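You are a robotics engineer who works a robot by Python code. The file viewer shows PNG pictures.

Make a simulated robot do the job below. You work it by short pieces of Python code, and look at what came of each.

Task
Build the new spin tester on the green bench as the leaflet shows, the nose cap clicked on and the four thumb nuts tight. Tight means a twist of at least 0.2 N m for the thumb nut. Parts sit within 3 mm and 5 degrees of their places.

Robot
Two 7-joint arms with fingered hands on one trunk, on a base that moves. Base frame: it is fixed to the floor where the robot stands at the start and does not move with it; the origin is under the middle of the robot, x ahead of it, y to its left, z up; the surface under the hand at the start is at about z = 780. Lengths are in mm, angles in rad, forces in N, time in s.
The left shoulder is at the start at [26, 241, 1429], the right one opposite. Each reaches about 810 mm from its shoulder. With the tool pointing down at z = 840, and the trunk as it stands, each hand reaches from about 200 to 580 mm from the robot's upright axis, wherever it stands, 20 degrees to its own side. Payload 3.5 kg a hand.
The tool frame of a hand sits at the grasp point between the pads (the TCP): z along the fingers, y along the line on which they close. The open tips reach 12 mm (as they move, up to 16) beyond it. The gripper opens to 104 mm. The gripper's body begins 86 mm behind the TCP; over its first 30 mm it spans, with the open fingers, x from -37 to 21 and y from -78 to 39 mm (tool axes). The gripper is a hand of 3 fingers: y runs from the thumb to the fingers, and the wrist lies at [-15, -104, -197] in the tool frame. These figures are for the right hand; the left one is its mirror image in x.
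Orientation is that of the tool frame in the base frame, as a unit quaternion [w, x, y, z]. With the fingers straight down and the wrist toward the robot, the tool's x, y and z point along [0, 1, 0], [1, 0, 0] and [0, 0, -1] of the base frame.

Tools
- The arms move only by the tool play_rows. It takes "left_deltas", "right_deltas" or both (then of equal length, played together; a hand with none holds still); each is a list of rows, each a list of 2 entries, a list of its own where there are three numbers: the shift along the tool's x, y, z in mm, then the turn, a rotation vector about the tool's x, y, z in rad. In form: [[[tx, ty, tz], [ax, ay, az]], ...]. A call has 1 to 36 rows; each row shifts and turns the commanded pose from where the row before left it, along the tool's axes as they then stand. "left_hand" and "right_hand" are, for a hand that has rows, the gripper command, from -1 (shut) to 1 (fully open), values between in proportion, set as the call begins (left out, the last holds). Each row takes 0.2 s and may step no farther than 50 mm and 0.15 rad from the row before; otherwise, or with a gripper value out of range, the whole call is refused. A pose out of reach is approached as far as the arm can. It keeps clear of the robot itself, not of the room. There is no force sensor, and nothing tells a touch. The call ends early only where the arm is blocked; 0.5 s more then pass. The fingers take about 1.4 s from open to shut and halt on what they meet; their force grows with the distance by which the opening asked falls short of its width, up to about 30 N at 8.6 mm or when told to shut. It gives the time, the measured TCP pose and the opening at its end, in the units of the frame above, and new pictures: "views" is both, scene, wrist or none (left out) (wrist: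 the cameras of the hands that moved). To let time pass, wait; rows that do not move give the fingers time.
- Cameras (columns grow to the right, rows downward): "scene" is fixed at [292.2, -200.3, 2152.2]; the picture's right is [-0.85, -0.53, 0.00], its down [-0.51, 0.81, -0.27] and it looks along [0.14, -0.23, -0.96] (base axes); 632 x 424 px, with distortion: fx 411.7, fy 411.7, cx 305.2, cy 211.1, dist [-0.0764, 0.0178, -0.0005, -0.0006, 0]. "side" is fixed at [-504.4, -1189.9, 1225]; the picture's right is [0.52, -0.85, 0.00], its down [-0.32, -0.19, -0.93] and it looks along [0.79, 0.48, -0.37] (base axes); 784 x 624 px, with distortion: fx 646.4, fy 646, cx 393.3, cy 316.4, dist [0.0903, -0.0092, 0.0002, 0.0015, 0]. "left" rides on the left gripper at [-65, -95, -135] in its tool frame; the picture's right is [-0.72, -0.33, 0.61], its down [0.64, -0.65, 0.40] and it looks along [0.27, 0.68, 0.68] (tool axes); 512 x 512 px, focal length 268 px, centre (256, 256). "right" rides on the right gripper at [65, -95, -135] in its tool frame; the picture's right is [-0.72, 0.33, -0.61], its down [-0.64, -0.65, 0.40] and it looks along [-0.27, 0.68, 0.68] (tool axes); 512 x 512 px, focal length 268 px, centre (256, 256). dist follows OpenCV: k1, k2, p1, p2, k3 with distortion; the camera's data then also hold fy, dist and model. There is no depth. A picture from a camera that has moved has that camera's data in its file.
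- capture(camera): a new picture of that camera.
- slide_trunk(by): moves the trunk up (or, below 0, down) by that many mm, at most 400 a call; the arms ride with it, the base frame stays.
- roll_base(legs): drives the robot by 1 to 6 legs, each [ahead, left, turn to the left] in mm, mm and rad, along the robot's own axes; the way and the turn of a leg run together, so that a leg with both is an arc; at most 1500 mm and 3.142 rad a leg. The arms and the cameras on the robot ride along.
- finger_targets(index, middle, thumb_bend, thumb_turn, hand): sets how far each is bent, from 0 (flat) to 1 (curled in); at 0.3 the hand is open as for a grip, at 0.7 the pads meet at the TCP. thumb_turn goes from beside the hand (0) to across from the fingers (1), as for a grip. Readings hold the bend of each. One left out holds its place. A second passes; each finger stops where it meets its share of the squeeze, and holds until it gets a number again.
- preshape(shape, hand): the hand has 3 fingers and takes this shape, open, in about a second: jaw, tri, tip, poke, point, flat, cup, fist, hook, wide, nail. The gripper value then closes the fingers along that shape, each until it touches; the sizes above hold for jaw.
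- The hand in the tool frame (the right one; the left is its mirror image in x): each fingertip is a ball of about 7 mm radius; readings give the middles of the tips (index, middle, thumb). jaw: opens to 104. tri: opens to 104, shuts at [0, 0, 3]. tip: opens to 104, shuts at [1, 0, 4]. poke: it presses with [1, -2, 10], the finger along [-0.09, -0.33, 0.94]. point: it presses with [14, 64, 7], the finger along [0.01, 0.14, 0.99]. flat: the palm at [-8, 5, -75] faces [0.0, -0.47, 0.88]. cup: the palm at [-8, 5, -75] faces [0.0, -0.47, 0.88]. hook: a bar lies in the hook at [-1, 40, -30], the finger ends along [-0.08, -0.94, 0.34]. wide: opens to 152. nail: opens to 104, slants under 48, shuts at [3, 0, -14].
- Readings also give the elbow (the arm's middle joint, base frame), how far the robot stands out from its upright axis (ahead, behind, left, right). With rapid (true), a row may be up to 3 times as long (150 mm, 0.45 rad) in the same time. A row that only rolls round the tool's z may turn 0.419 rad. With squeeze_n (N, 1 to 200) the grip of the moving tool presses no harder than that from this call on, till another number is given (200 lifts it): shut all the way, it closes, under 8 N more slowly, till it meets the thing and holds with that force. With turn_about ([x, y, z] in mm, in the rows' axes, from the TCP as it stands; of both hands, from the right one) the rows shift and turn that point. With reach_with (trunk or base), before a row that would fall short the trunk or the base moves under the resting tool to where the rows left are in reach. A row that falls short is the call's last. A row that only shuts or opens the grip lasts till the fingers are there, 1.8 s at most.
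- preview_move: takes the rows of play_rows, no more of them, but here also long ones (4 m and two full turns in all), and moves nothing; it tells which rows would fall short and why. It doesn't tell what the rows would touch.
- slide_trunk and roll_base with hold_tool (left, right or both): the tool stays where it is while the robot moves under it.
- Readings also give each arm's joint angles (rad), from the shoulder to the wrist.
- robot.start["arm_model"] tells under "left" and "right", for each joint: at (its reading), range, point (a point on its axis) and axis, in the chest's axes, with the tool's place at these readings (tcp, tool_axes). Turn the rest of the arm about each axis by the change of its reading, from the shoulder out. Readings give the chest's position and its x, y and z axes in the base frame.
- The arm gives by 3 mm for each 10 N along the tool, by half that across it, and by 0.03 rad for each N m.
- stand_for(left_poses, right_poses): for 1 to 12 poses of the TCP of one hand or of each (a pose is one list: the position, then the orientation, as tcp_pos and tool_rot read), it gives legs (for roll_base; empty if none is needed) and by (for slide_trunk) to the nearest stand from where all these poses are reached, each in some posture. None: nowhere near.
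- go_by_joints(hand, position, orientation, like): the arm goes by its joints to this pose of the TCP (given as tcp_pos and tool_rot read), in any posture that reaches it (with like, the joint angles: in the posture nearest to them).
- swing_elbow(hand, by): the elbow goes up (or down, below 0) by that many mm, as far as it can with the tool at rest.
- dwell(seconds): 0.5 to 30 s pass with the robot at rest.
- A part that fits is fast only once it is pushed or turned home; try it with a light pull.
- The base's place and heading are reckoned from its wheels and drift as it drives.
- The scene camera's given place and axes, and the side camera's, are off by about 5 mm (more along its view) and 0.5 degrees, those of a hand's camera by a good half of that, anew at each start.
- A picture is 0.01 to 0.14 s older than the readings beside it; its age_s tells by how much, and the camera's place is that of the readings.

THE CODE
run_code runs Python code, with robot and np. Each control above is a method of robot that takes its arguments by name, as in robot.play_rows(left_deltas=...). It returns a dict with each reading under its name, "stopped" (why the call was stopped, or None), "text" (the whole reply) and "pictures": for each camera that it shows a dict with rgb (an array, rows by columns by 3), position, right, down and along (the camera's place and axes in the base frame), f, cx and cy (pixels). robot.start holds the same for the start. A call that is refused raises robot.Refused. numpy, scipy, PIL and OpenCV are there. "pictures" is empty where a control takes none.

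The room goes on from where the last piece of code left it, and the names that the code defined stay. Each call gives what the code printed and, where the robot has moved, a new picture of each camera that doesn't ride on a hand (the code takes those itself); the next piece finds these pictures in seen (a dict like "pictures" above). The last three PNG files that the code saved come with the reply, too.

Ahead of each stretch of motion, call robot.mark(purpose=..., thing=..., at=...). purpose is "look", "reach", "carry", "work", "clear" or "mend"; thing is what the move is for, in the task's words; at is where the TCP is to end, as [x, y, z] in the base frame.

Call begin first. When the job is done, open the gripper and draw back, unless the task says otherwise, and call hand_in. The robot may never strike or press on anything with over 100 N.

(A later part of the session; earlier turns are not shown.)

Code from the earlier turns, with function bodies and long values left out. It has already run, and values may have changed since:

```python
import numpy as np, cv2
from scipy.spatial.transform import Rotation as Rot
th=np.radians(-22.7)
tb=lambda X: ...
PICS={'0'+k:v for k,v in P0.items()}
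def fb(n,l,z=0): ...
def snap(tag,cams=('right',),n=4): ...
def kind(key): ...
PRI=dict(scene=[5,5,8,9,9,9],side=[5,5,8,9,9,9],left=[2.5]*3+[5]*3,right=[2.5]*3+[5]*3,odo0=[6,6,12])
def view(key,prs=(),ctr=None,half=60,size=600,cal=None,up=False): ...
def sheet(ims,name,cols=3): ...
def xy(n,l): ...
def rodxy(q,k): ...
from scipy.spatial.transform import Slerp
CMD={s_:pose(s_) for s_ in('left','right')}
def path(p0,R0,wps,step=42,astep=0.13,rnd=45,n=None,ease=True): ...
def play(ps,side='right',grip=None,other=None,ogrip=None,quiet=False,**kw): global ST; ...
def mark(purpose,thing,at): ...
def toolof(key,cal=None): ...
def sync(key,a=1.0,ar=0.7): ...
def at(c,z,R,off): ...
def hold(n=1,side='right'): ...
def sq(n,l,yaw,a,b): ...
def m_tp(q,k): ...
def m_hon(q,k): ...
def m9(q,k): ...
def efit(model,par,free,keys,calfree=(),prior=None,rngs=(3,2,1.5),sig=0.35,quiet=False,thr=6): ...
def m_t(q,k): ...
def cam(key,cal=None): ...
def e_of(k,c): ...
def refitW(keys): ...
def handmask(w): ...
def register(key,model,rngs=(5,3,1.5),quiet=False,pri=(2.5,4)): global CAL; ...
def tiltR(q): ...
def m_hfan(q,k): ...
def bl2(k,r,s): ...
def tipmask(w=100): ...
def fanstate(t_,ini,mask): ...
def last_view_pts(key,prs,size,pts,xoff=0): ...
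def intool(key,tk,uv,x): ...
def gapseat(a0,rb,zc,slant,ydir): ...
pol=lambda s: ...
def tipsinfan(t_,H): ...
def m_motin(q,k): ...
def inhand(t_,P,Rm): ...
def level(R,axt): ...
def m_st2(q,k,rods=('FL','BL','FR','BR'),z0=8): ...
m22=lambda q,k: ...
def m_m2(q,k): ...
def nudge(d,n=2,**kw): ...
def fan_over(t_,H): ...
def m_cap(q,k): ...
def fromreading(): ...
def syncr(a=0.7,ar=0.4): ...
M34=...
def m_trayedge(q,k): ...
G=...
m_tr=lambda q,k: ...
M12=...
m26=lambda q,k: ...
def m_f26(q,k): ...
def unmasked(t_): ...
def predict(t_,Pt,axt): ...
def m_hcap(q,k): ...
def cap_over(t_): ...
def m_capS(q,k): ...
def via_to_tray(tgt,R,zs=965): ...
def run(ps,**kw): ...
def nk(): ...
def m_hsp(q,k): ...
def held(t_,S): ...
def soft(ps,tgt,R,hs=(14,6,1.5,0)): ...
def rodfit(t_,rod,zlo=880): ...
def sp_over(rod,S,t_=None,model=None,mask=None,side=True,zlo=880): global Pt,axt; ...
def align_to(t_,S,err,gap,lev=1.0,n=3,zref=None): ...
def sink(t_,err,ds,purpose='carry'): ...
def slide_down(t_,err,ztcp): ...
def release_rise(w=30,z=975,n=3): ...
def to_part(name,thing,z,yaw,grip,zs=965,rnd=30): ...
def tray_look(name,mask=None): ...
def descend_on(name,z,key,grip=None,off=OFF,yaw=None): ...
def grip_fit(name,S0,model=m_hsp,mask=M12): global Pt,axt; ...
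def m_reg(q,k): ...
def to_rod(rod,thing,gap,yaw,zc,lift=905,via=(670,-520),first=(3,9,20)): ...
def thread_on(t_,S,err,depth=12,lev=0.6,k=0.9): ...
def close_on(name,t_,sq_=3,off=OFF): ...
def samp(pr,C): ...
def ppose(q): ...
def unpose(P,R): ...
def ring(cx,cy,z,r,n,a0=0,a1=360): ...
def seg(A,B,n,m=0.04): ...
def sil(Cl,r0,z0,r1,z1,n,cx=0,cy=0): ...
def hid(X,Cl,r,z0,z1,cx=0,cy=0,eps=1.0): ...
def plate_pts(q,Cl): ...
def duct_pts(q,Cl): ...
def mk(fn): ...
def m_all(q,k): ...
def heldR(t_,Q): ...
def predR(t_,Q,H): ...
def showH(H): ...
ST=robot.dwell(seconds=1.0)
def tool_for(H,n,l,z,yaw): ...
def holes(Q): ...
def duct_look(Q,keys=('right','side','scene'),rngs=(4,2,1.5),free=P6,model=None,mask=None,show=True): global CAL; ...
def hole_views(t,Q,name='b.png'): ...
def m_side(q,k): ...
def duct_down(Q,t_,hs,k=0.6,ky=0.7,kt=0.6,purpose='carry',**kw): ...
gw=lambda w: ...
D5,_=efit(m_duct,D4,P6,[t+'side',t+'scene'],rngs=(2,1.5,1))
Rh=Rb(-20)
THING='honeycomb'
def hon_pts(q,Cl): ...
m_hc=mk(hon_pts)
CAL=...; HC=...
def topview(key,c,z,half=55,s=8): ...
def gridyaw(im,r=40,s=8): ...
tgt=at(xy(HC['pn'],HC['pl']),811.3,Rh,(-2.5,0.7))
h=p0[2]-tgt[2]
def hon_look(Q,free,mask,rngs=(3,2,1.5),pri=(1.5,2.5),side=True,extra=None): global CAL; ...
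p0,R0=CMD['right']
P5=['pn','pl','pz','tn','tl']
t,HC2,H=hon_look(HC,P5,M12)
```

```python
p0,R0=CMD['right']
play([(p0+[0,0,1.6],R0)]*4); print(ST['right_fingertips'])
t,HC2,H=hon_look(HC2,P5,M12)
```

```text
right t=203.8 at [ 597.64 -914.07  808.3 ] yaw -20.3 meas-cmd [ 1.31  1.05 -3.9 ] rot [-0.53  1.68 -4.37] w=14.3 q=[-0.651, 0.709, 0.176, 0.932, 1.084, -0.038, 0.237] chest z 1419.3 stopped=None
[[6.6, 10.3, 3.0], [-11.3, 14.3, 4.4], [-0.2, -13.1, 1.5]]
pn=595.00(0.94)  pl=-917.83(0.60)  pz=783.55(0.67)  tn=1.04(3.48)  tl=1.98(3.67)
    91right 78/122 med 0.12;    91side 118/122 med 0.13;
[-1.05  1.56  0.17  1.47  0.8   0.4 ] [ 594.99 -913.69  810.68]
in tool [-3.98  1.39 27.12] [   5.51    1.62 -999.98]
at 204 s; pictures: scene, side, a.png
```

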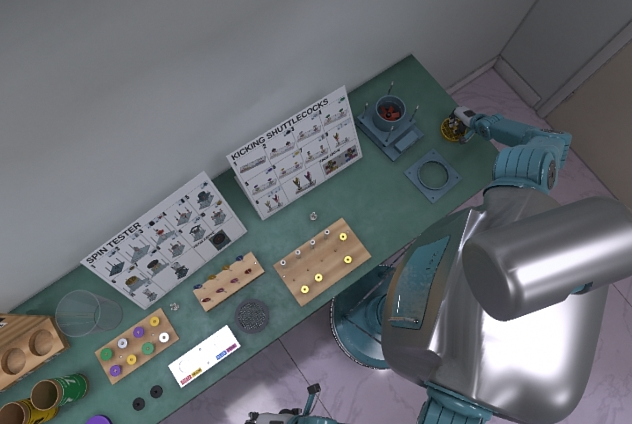

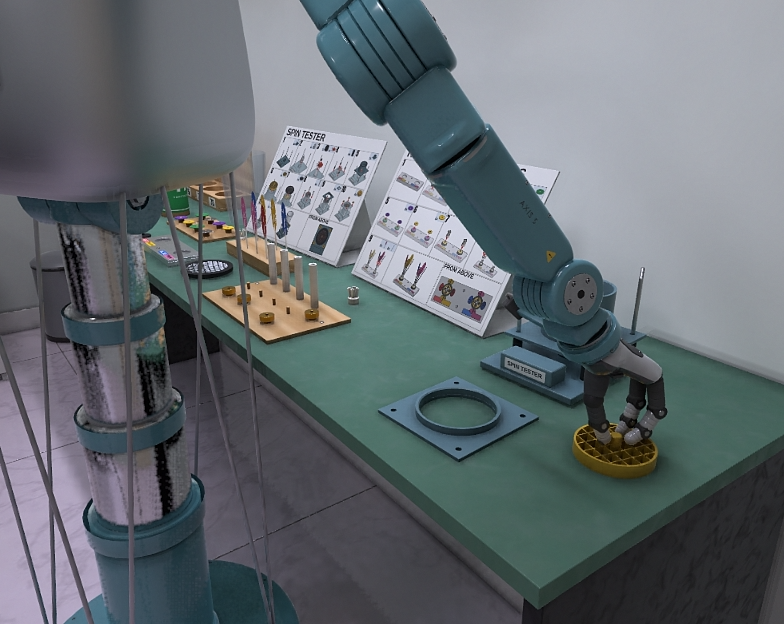

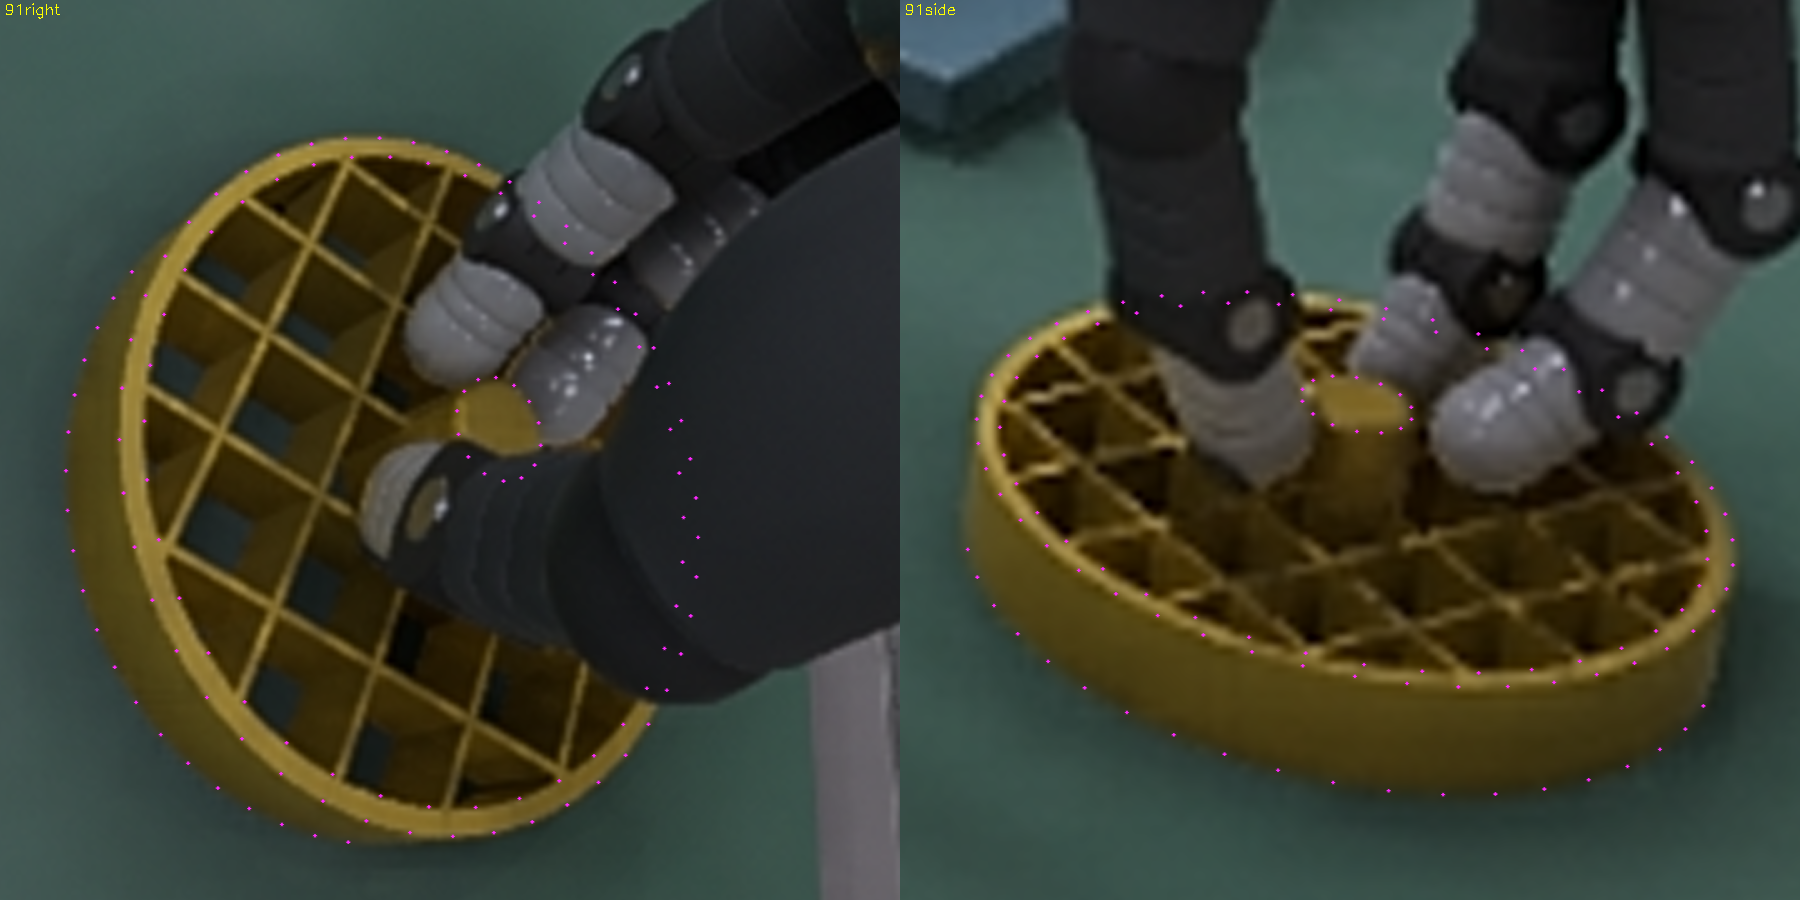

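```python
CMD['right']=(toolof(t+'right')[0],CMD['right'][1]); p0,R0=CMD['right']
mark('carry',THING,np.r_[xy(G['sn'],G['sl']),910])
play([(p0+[0,0,h],R0) for h in(1.5,4,9,15,20)]); print(ST['right_fingertips'])
t,HC2,H=hon_look(dict(HC2,pz=HC2['pz']+19),P5,M12,rngs=(5,3,2,1.5))
```

```text
right t=205.0 at [ 599.01 -915.02  825.9 ] yaw -20.3 meas-cmd [ 4.03 -1.33 -4.78] rot [-1.91  0.23 -4.37] w=13.3 q=[-0.712, 0.635, 0.374, 1.059, 0.956, -0.157, 0.229] chest z 1419.3 stopped=None
[[6.4, 9.4, 3.2], [-11.3, 14.3, 4.4], [0.3, -12.1, 2.1]]
pn=596.05(0.95)  pl=-919.37(0.59)  pz=802.63(0.64)  tn=15.78(3.19)  tl=-22.90(3.50)
    92right 76/122 med 0.08;    92side 118/122 med 0.12;
[ 0.51 -0.35  0.4  -0.46 -0.43 -0.08] [ 596.74 -914.98  830.31]
in tool [-4.4   0.78 27.68] [ -14.66   25.4  -999.57]
at 205 s; pictures: scene, side, a.png
```

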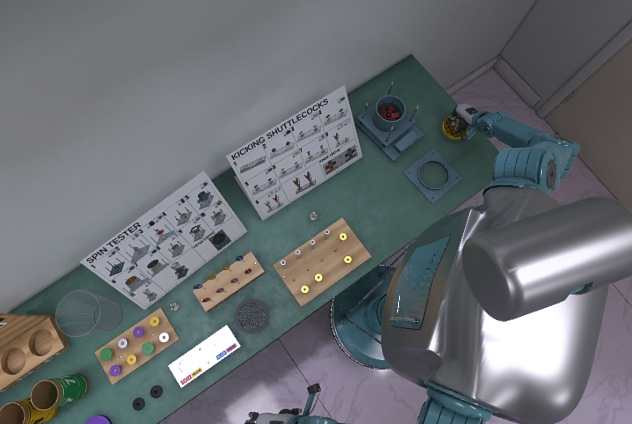

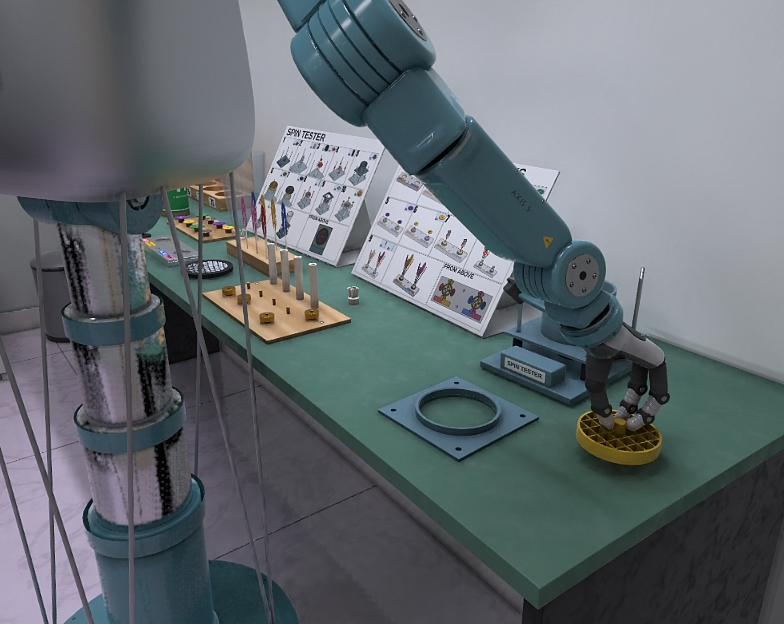

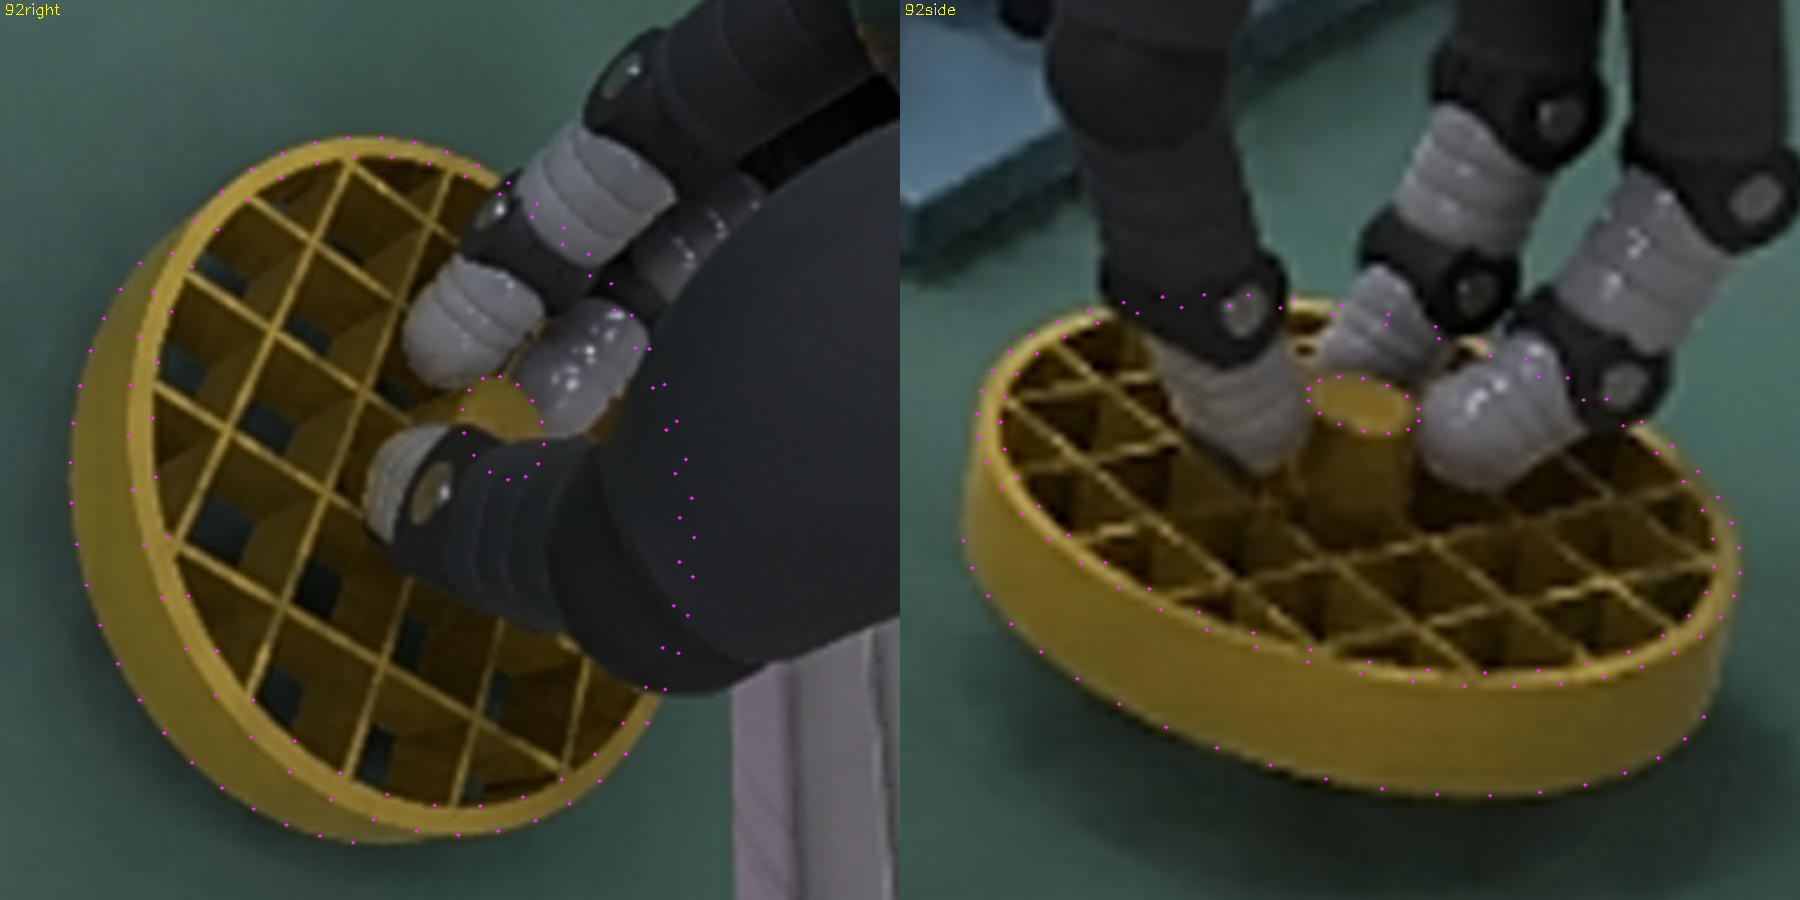

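```python
sync(t+'right',0.7,0.7); p0,R0=CMD['right']
Hh=H; zr=D5['pz']+D5['H']; print('rim',zr)
ts,Rs=tool_for(Hh,D5['pn'],D5['pl'],zr+7,G['syaw']); print(tb(ts),np.degrees(np.arctan2(Rs[1,1],Rs[0,1])-th))
Rm=Slerp([0,1],Rot.from_matrix(np.array([R0,Rs])))(0.45).as_matrix()
ps=path(p0,R0,[(p0+fb(4,5,50),R0),(fb(640,-866,968),Rm)],step=28,rnd=40)
mark('carry',THING,ts); run(ps); print(ST['right_fingertips'])
t_=nk(); snap(t_,('right',),1); HC2=predR(t_,HC2,H)
t,HC2,H=hon_look(HC2,P5,M12,rngs=(4,2,1.5))
```

```text
rim 908.2545550600271
[ 755.42 -720.35  942.84] 1.2396354025532899
right t=207.0 at [ 644.05 -867.99  966.6 ] yaw -10.8 meas-cmd [ 4.05 -1.99 -1.4 ] rot [-3.1   0.08 -6.62] w=13.3 q=[-0.929, 0.574, 0.775, 1.674, 0.806, -0.616, 0.272] chest z 1420.9 stopped=None
[[6.0, 9.0, 3.0], [-11.3, 14.3, 4.4], [0.3, -12.1, 2.1]]
pn=640.65(1.06)  pl=-872.15(0.70)  pz=941.62(0.45)  tn=18.08(3.09)  tl=-26.52(3.18)
    94right 76/122 med 0.11;    94side 119/122 med 0.17;
[ 0.08 -0.13 -0.09  0.72 -0.38  1.01] [ 640.47 -867.78  969.65]
in tool [-3.97  0.63 28.08] [ -33.29   35.08 -998.83]
at 207 s; pictures: scene, side, a.png
```

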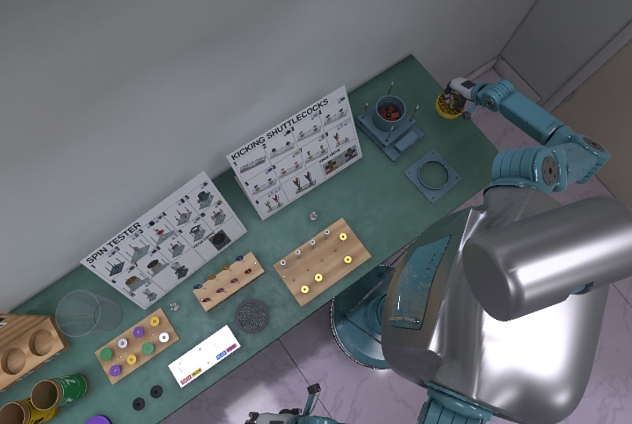

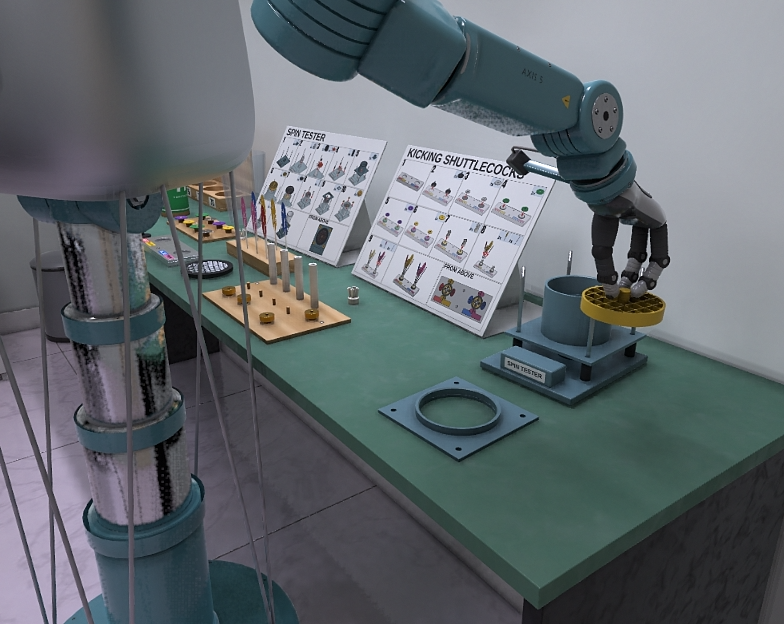

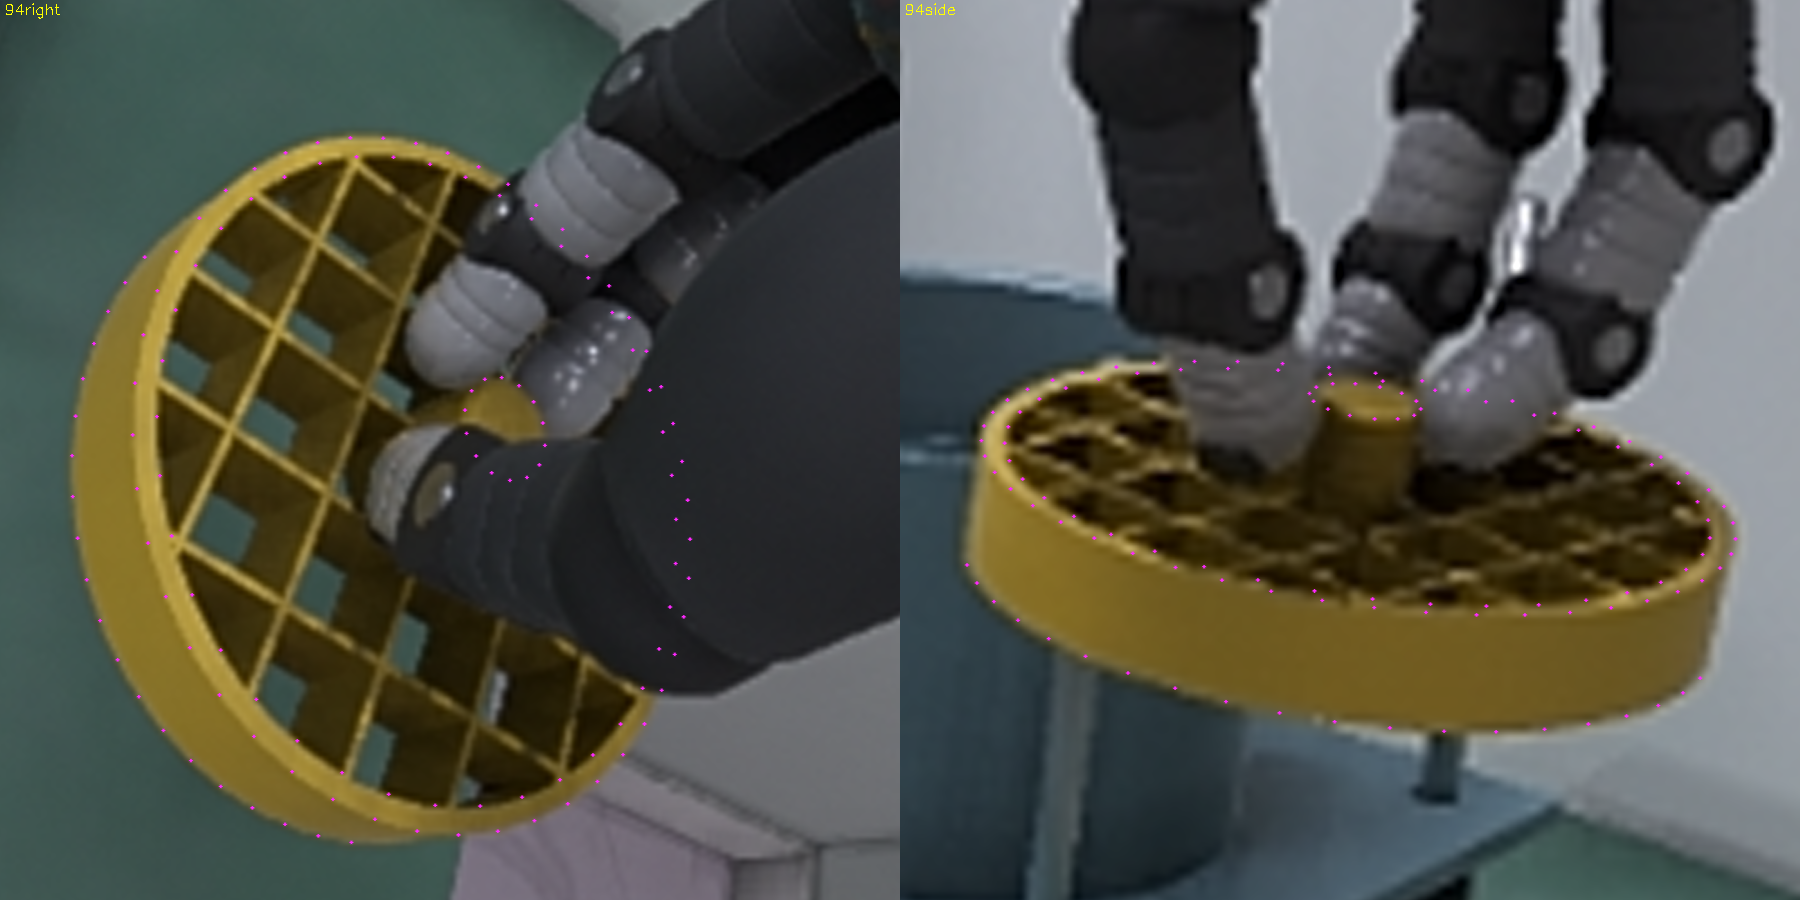

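```python
sync(t+'right',0.8,0.7); p0,R0=CMD['right']
ts,Rs=tool_for(H,D5['pn'],D5['pl'],zr+6.5,G['syaw'])
ps=soft(path(p0,R0,[(fb(662,-840,988),None),(np.r_[ts[:2],988],Rs),(ts+[0,0,20],Rs)],step=32,rnd=22),ts,Rs,(10,4,1,0))
for p,R in ps: c=p+R@H[0]; print((np.linalg.norm(c[:2]-rodxy(G,'FR'))-49).round(),(c[2]-938).round(),end=' | ')
run(ps); print(ST['right_fingertips'])
t_=nk(); snap(t_,('right',),1); HC2=predR(t_,HC2,H)
def m_ductout(k):   # duct parts that stay visible round a held disc
    P,Rp=ppose(D5); Cl=Rp.T@(cam(k)['position']-P); A,B,h=duct_pts(D5,Cl)
    X=np.concatenate([a[0] for a in A[:4]]); T=np.concatenate([a[1] for a in A[:4]]); v=~hid(X,Cl,54,4,120)
    a=np.degrees(np.arctan2(Cl[1],Cl[0])); r=ring(0,0,D5['H'],D5['ro'],24,a-80,a+80)
    X=np.r_[X[v],r[0],B[2][0]]; T=np.r_[T[v],r[1],B[2][1]]
    return [('p',X@Rp.T+P,T@Rp.T)]+[('s',*rodxy(G,r),G['rr'],845,G['rz']-20) for r in('FL','FR')]+[('s',*rodxy(G,'BL'),G['rr'],890,G['rz']-20)]+[('c',*rodxy(G,r),G['rz'],G['rtr'],(100,260),8) for r in('FL','FR','BL')]
from functools import lru_cache
EX={}
def exd(k):
    if k not in EX: EX[k]=m_ductout(k)
    return EX[k]
t,HC2,H=hon_look(HC2,P5,M12,rngs=(4,2,1.5),extra=exd); print('to go',D5['pn']-HC2['pn'],D5['pl']-HC2['pl'],'gap',HC2['pz']-zr)
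```

```text
41.0 10.0 | 16.0 20.0 | -12.0 22.0 | -39.0 22.0 | -31.0 22.0 | -3.0 22.0 | 24.0 21.0 | 36.0 6.0 | 36.0 -3.0 | 36.0 -13.0 | 36.0 -19.0 | 36.0 -22.0 | 36.0 -23.0 | right t=209.8 at [ 757.01 -718.74  939.1 ] yaw 1.1 meas-cmd [ 1.73  1.53 -3.55] rot [ 3.57  2.15 -2.39] w=13.3 q=[-0.415, 0.686, 0.372, 1.574, 0.504, -0.747, 0.386] chest z 1420.9 stopped=None
[[6.0, 9.0, 3.0], [-11.3, 14.3, 4.4], [0.3, -12.1, 2.1]]
pn=756.89(0.13)  pl=-724.17(0.12)  pz=914.60(0.12)  tn=10.59(3.26)  tl=-12.38(3.76)
    96right 247/305 med 0.24;    96side 121/122 med 0.33;
[ 0.32  0.93 -0.98  4.27  0.11  2.72] [ 755.59 -719.67  942.34]
in tool [-3.66  0.3  27.9 ] [ -43.82   43.16 -998.11]
to go 0.102729824238736 -0.9571963929312233 gap 6.342777204617278
at 210 s; pictures: scene, side, a.png
```

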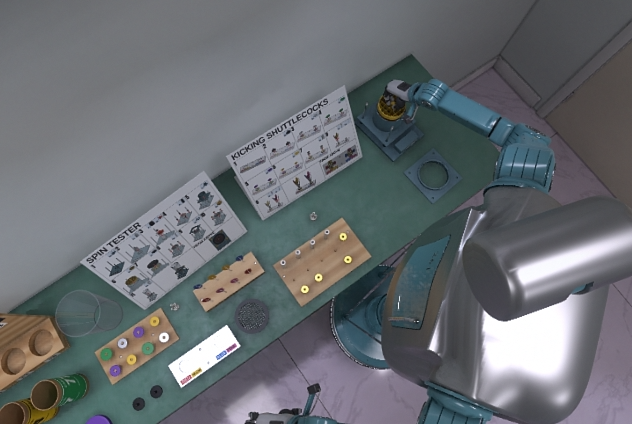

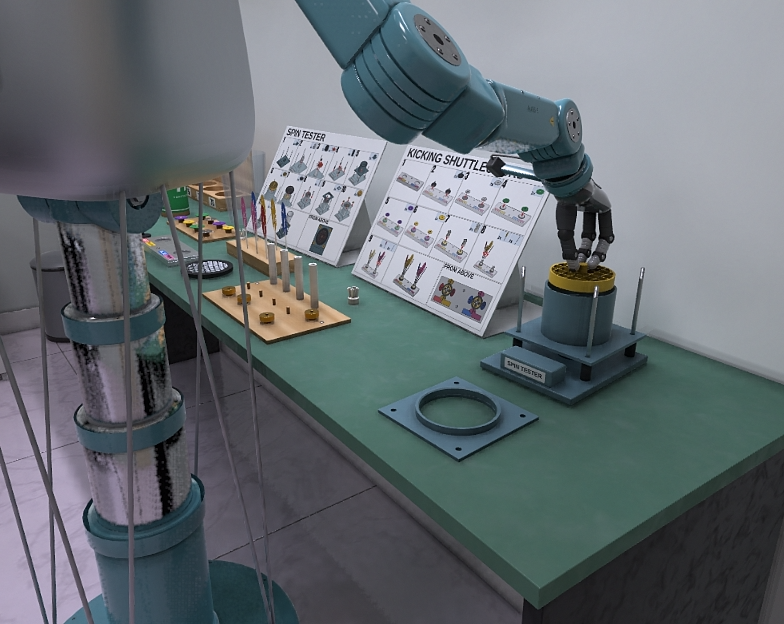

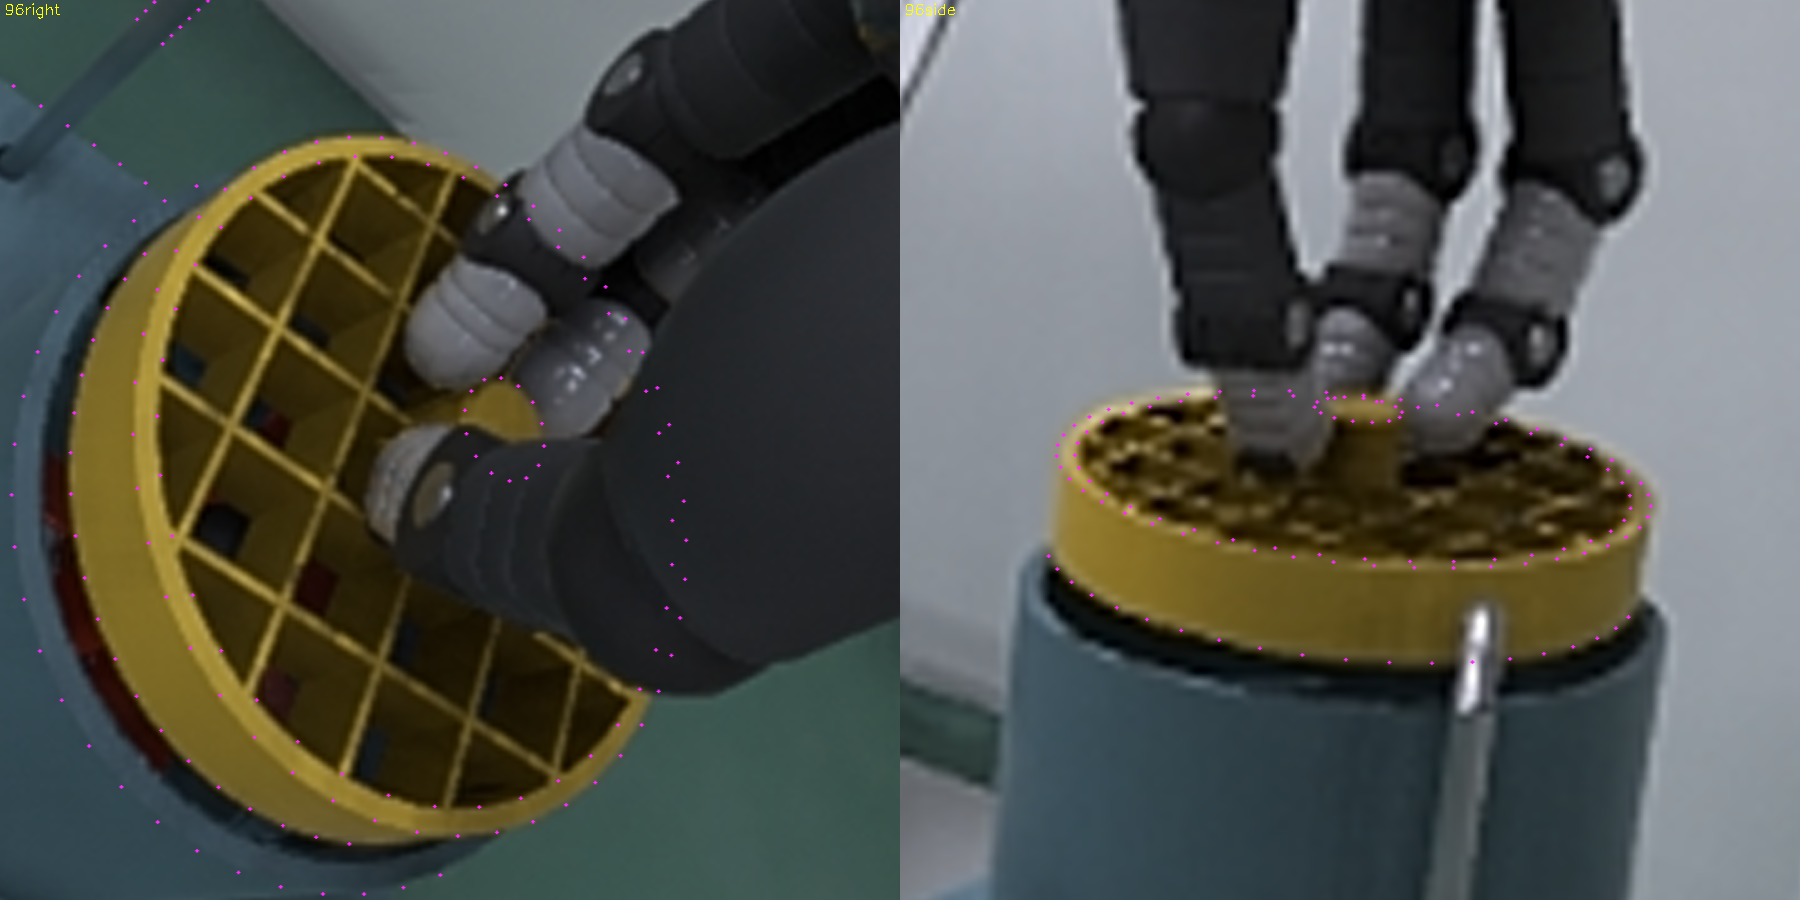

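```python
def part_down(Q,t_,goal,zs,k=0.8,kt=0.7,ky=0,purpose='carry',**kw):
    sync(t_+'right',1,1); p0,R0=CMD['right']; P,Rp=ppose(Q)
    Q1=dict(Q,pn=Q['pn']+k*(goal[0]-Q['pn']),pl=Q['pl']+k*(goal[1]-Q['pl']),tn=Q['tn']*(1-kt),tl=Q['tl']*(1-kt))
    if ky: Q1['yaw']=Q['yaw']+ky*(goal[2]-Q['yaw'])
    P1,R1=ppose(Q1); Z=R1@Rp.T; p1=P1+Z@(p0-P); R=Z@R0
    ps=[(p1+[0,0,z-Q['pz']],R) for z in zs]; mark(purpose,THING,ps[-1][0]); run(ps,**kw); print(ST['right_fingertips'])
    return dict(Q1,pz=zs[-1])
HC2=part_down(HC2,t,(D5['pn'],D5['pl']),zr+np.array([4.5,2,0,-2.5,-6]))
t,HC2,H=hon_look(HC2,P5,M12,rngs=(3,2,1.5),extra=exd); print('to go',D5['pn']-HC2['pn'],D5['pl']-HC2['pl'],'gap',HC2['pz']-zr)
```

```text
right t=211.1 at [ 757.51 -719.18  927.9 ] yaw 1.1 meas-cmd [ 2.05  1.01 -2.05] rot [ 3.69 -2.78 -0.8 ] w=13.3 q=[-0.4, 0.667, 0.354, 1.541, 0.48, -0.712, 0.38] chest z 1420.9 stopped=None
[[6.0, 9.0, 3.0], [-11.3, 14.3, 4.4], [0.3, -12.1, 2.1]]
pn=756.15(0.14)  pl=-724.31(0.13)  pz=902.54(0.13)  tn=3.96(3.58)  tl=-7.68(3.98)
    97right 233/305 med 0.21;    97side 107/122 med 0.31;
[0.99 0.11 0.29 0.74 0.68 0.96] [ 754.66 -719.59  930.37]
in tool [-3.72  0.28 28.02] [ -44.14   43.86 -998.06]
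to go 0.8442813831534295 -0.8262438016904525 gap -5.71923412942283
at 211 s; pictures: scene, side, a.png
```

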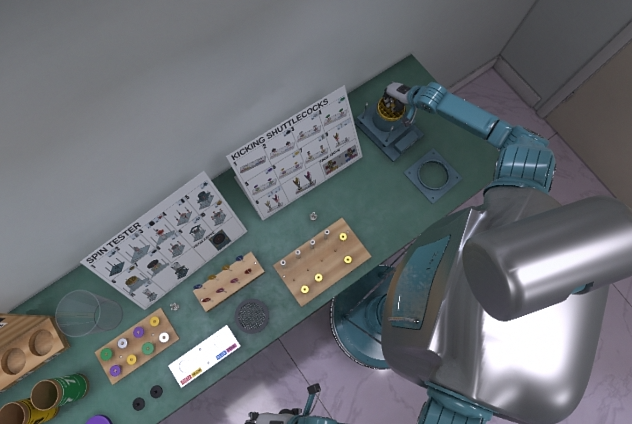

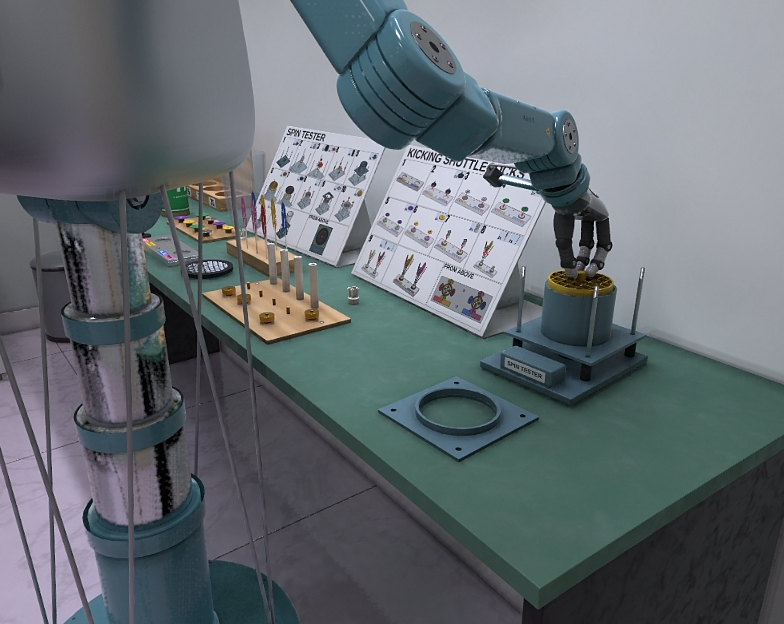

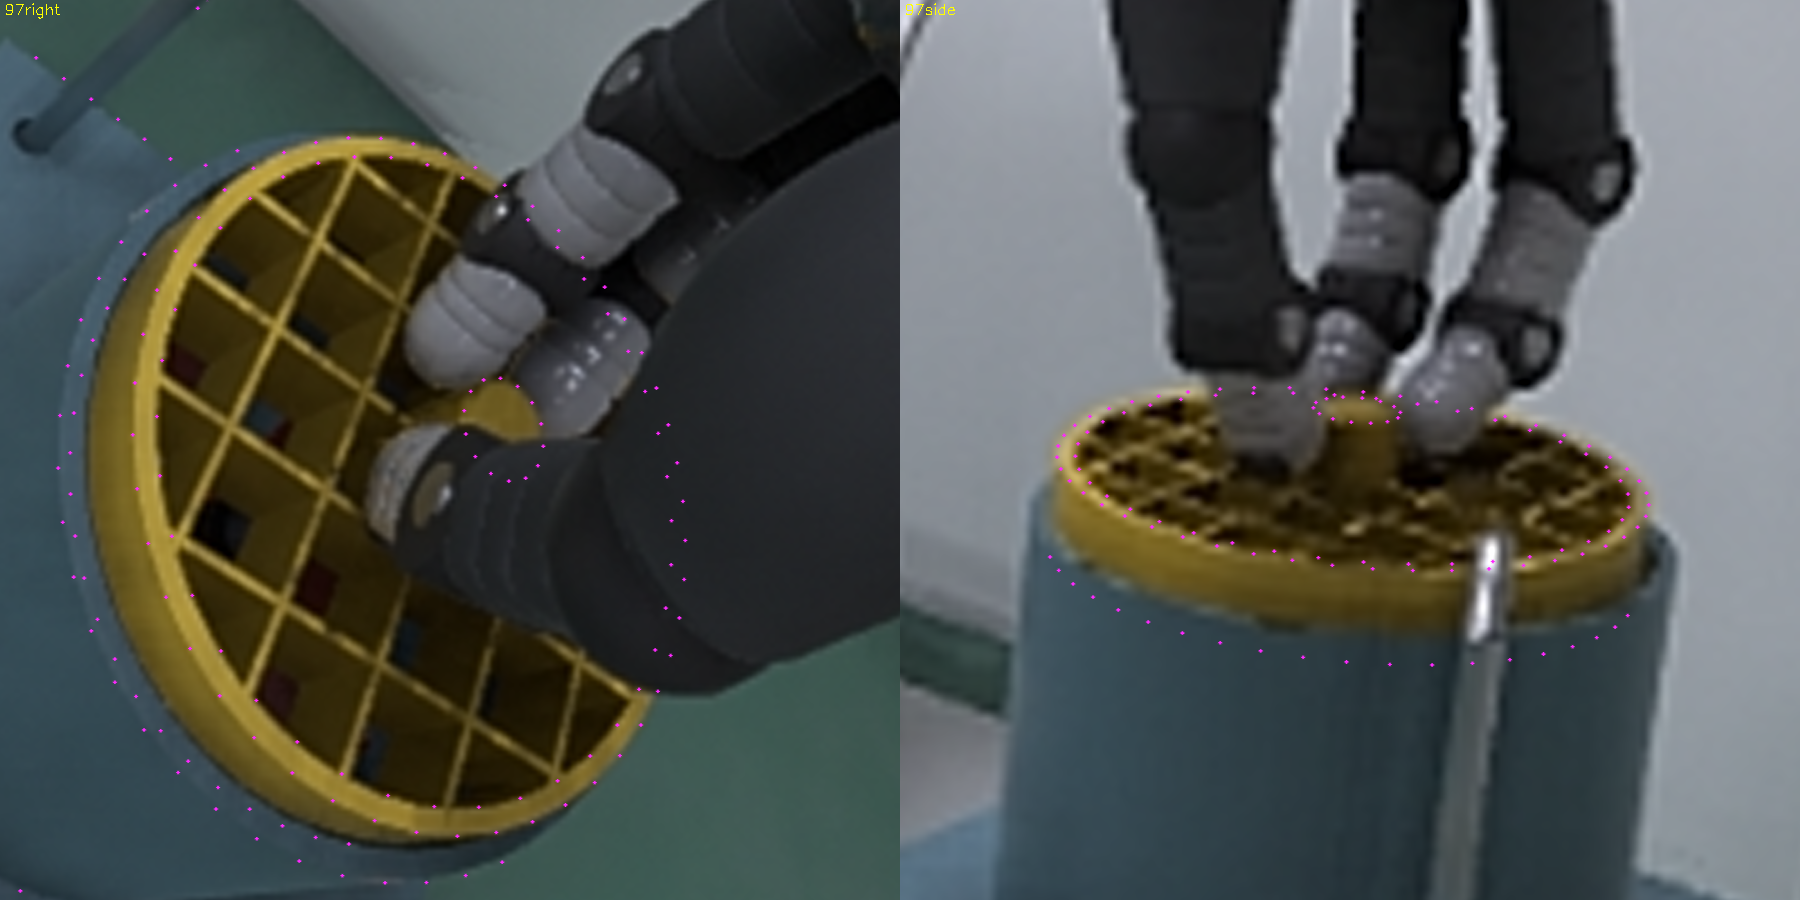

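```python
HC2=part_down(HC2,t,(D5['pn'],D5['pl']),[899,893,887,883,881,880],k=0.9)
def hon_pts2(q,Cl):
    a=np.degrees(np.arctan2(Cl[1],Cl[0]))
    return [],[ring(0,0,q['H'],q['ri'],40,a+60,a+300),ring(0,0,q['H']+q['kh'],q['kr'],14)],None
m_hc2=mk(hon_pts2)
t=nk(); snap(t,('right','side'),3); PICS[t+'right']['mask']=M12
PRI['e_'+t+'right']=[1.5]*3+[2.5]*3
HC3,CAL=efit(lambda q,k:m_hc2(q,k)+exd(k),HC2,['pn','pl','pz'],[t+'right'],calfree=['e_'+t+'right'],rngs=(3,2,1.5),prior=dict(pn=(D5['pn'],.7),pl=(D5['pl'],.7)))
print(tb(toolof(t+'right')[0]),heldR(t,HC3)[0])
c=ppose(HC3)[0]; sheet([view(t+'right',m_hc2(HC3,t+'right')+exd(t+'right'),ctr=c+[0,0,16],half=90,size=900),view(t+'side',[],ctr=c+[0,0,20],half=50,size=900)],'a.png')
```

```text
right t=212.4 at [ 758.46 -720.41  904.1 ] yaw 1.1 meas-cmd [ 3.12 -0.22 -3.71] rot [ 2.15 -5.17 -2.11] w=13.3 q=[-0.36, 0.644, 0.316, 1.45, 0.459, -0.642, 0.358] chest z 1420.9 stopped=None
[[6.0, 9.0, 3.0], [-11.3, 14.3, 4.4], [0.3, -12.1, 2.1]]
pn=756.98(0.36)  pl=-725.71(0.24)  pz=879.54(0.43)
    98right 190/236 med 0.28;
[ 755.42 -721.16  907.37] [-3.41  0.12 28.04]
at 212 s; pictures: scene, side, a.png
```

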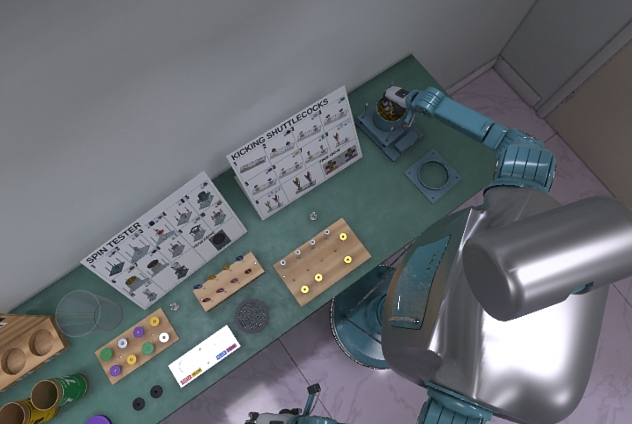

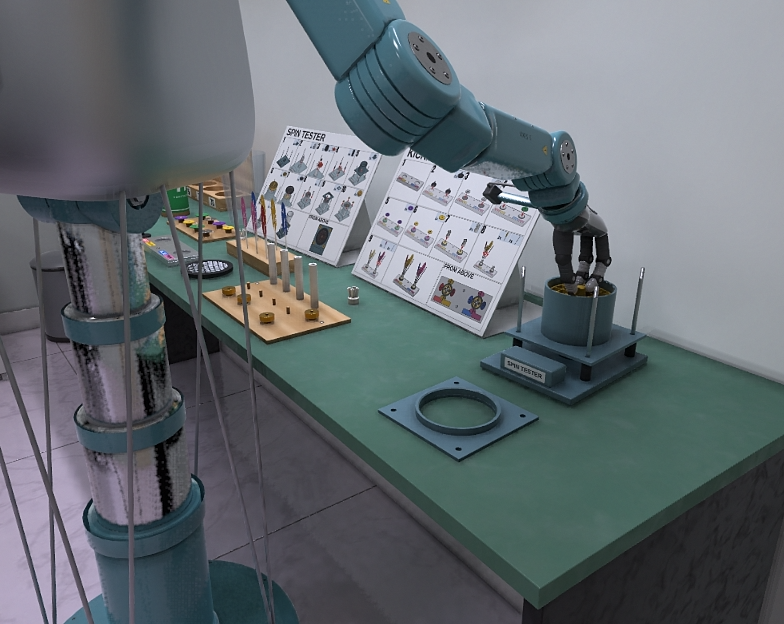

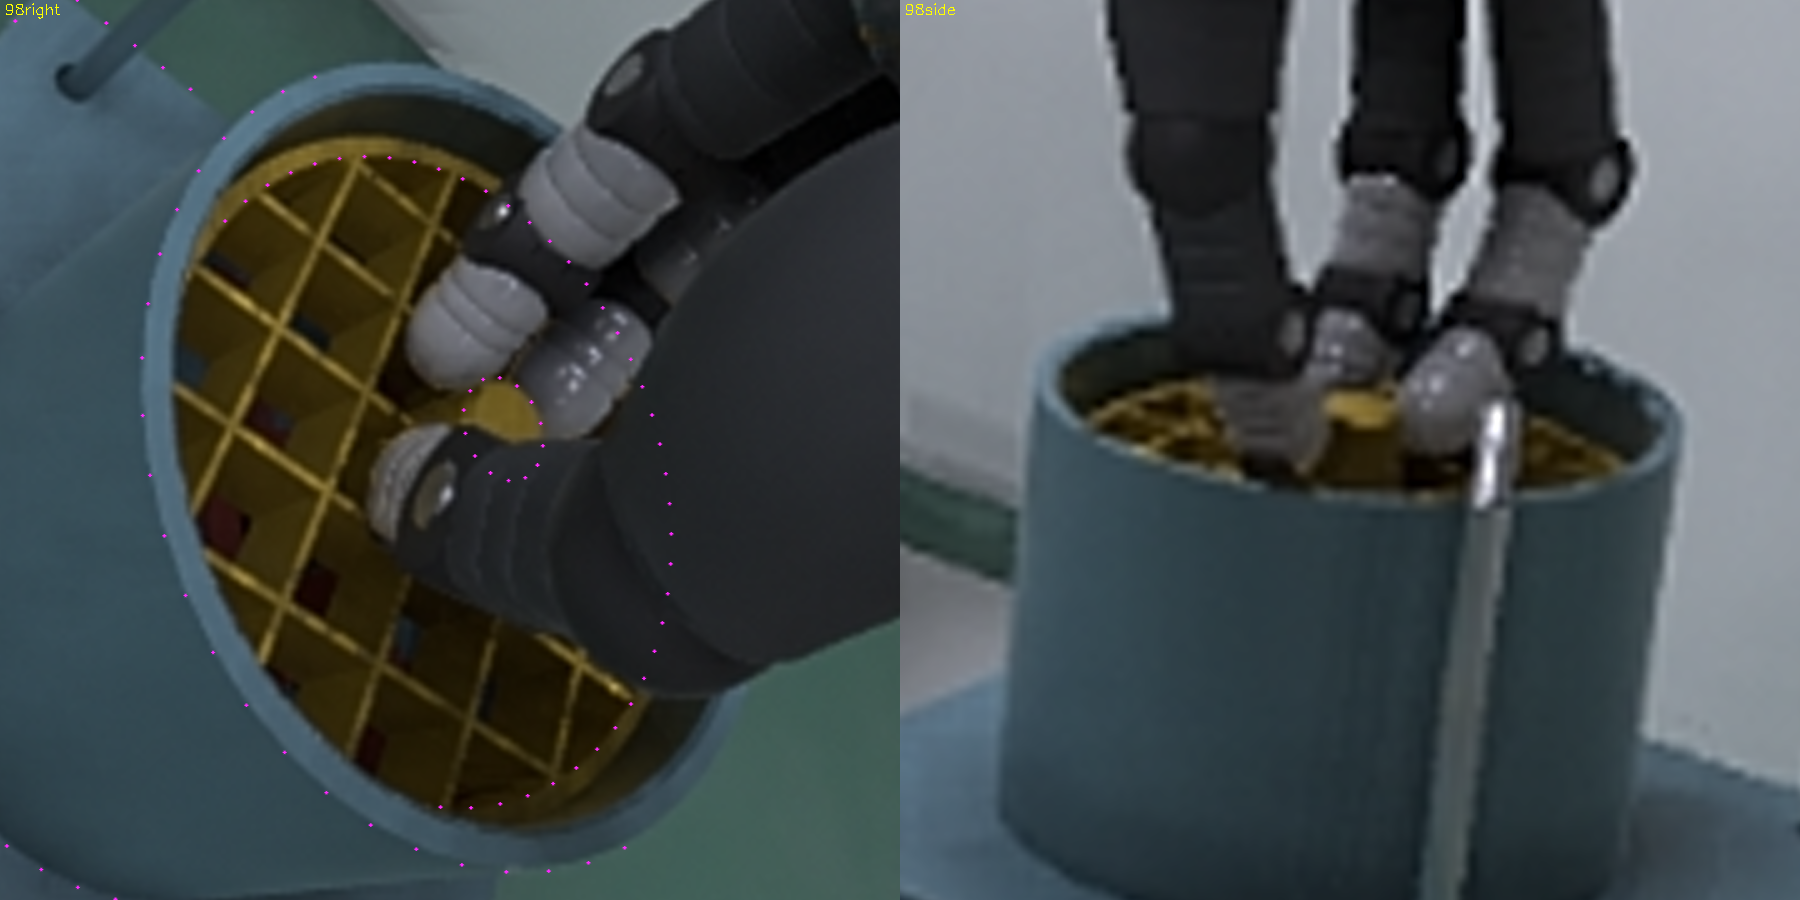

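```python
sync(t+'right',0.8,0.7); p0,R0=CMD['right']; mark('clear',THING,np.r_[p0[:2],985])
play(hold(1),grip=gw(30)); print(ST['right_fingertips'])
t=nk(); snap(t,('right','side','scene'),4); PICS[t+'right']['mask']=M34|M12; T99=t
PRI['e_'+t+'right']=[1.5]*3+[2.5]*3
HC3,CAL=efit(lambda q,k:m_hc2(q,k)+exd(k),HC3,['pn','pl','pz'],[t+'right'],calfree=['e_'+t+'right'],rngs=(3,2,1.5),prior=dict(pn=(D5['pn'],.7),pl=(D5['pl'],.7)))
c=fb(478,50,788)
sheet([view(k,[],ctr=c,half=h,size=620) for k,h in(('61right',60),('62right',60),('57right',55),('0left',60),(t+'side',32),(t+'scene',26))],'a.png')
```

```text
right t=213.9 at [ 758.67 -720.65  904.3 ] yaw 1.3 meas-cmd [ 3.27  0.31 -3.16] rot [ 2.07 -1.29  2.2 ] w=30.8 q=[-0.356, 0.642, 0.314, 1.45, 0.456, -0.642, 0.36] chest z 1420.9 stopped=None
[[5.6, 22.0, 3.3], [-10.9, 21.9, 3.9], [-0.5, -23.0, 2.9]]
pn=757.04(0.42)  pl=-725.20(0.22)  pz=878.63(0.47)
    99right 189/236 med 0.21;
at 214 s; pictures: scene, side, a.png
```

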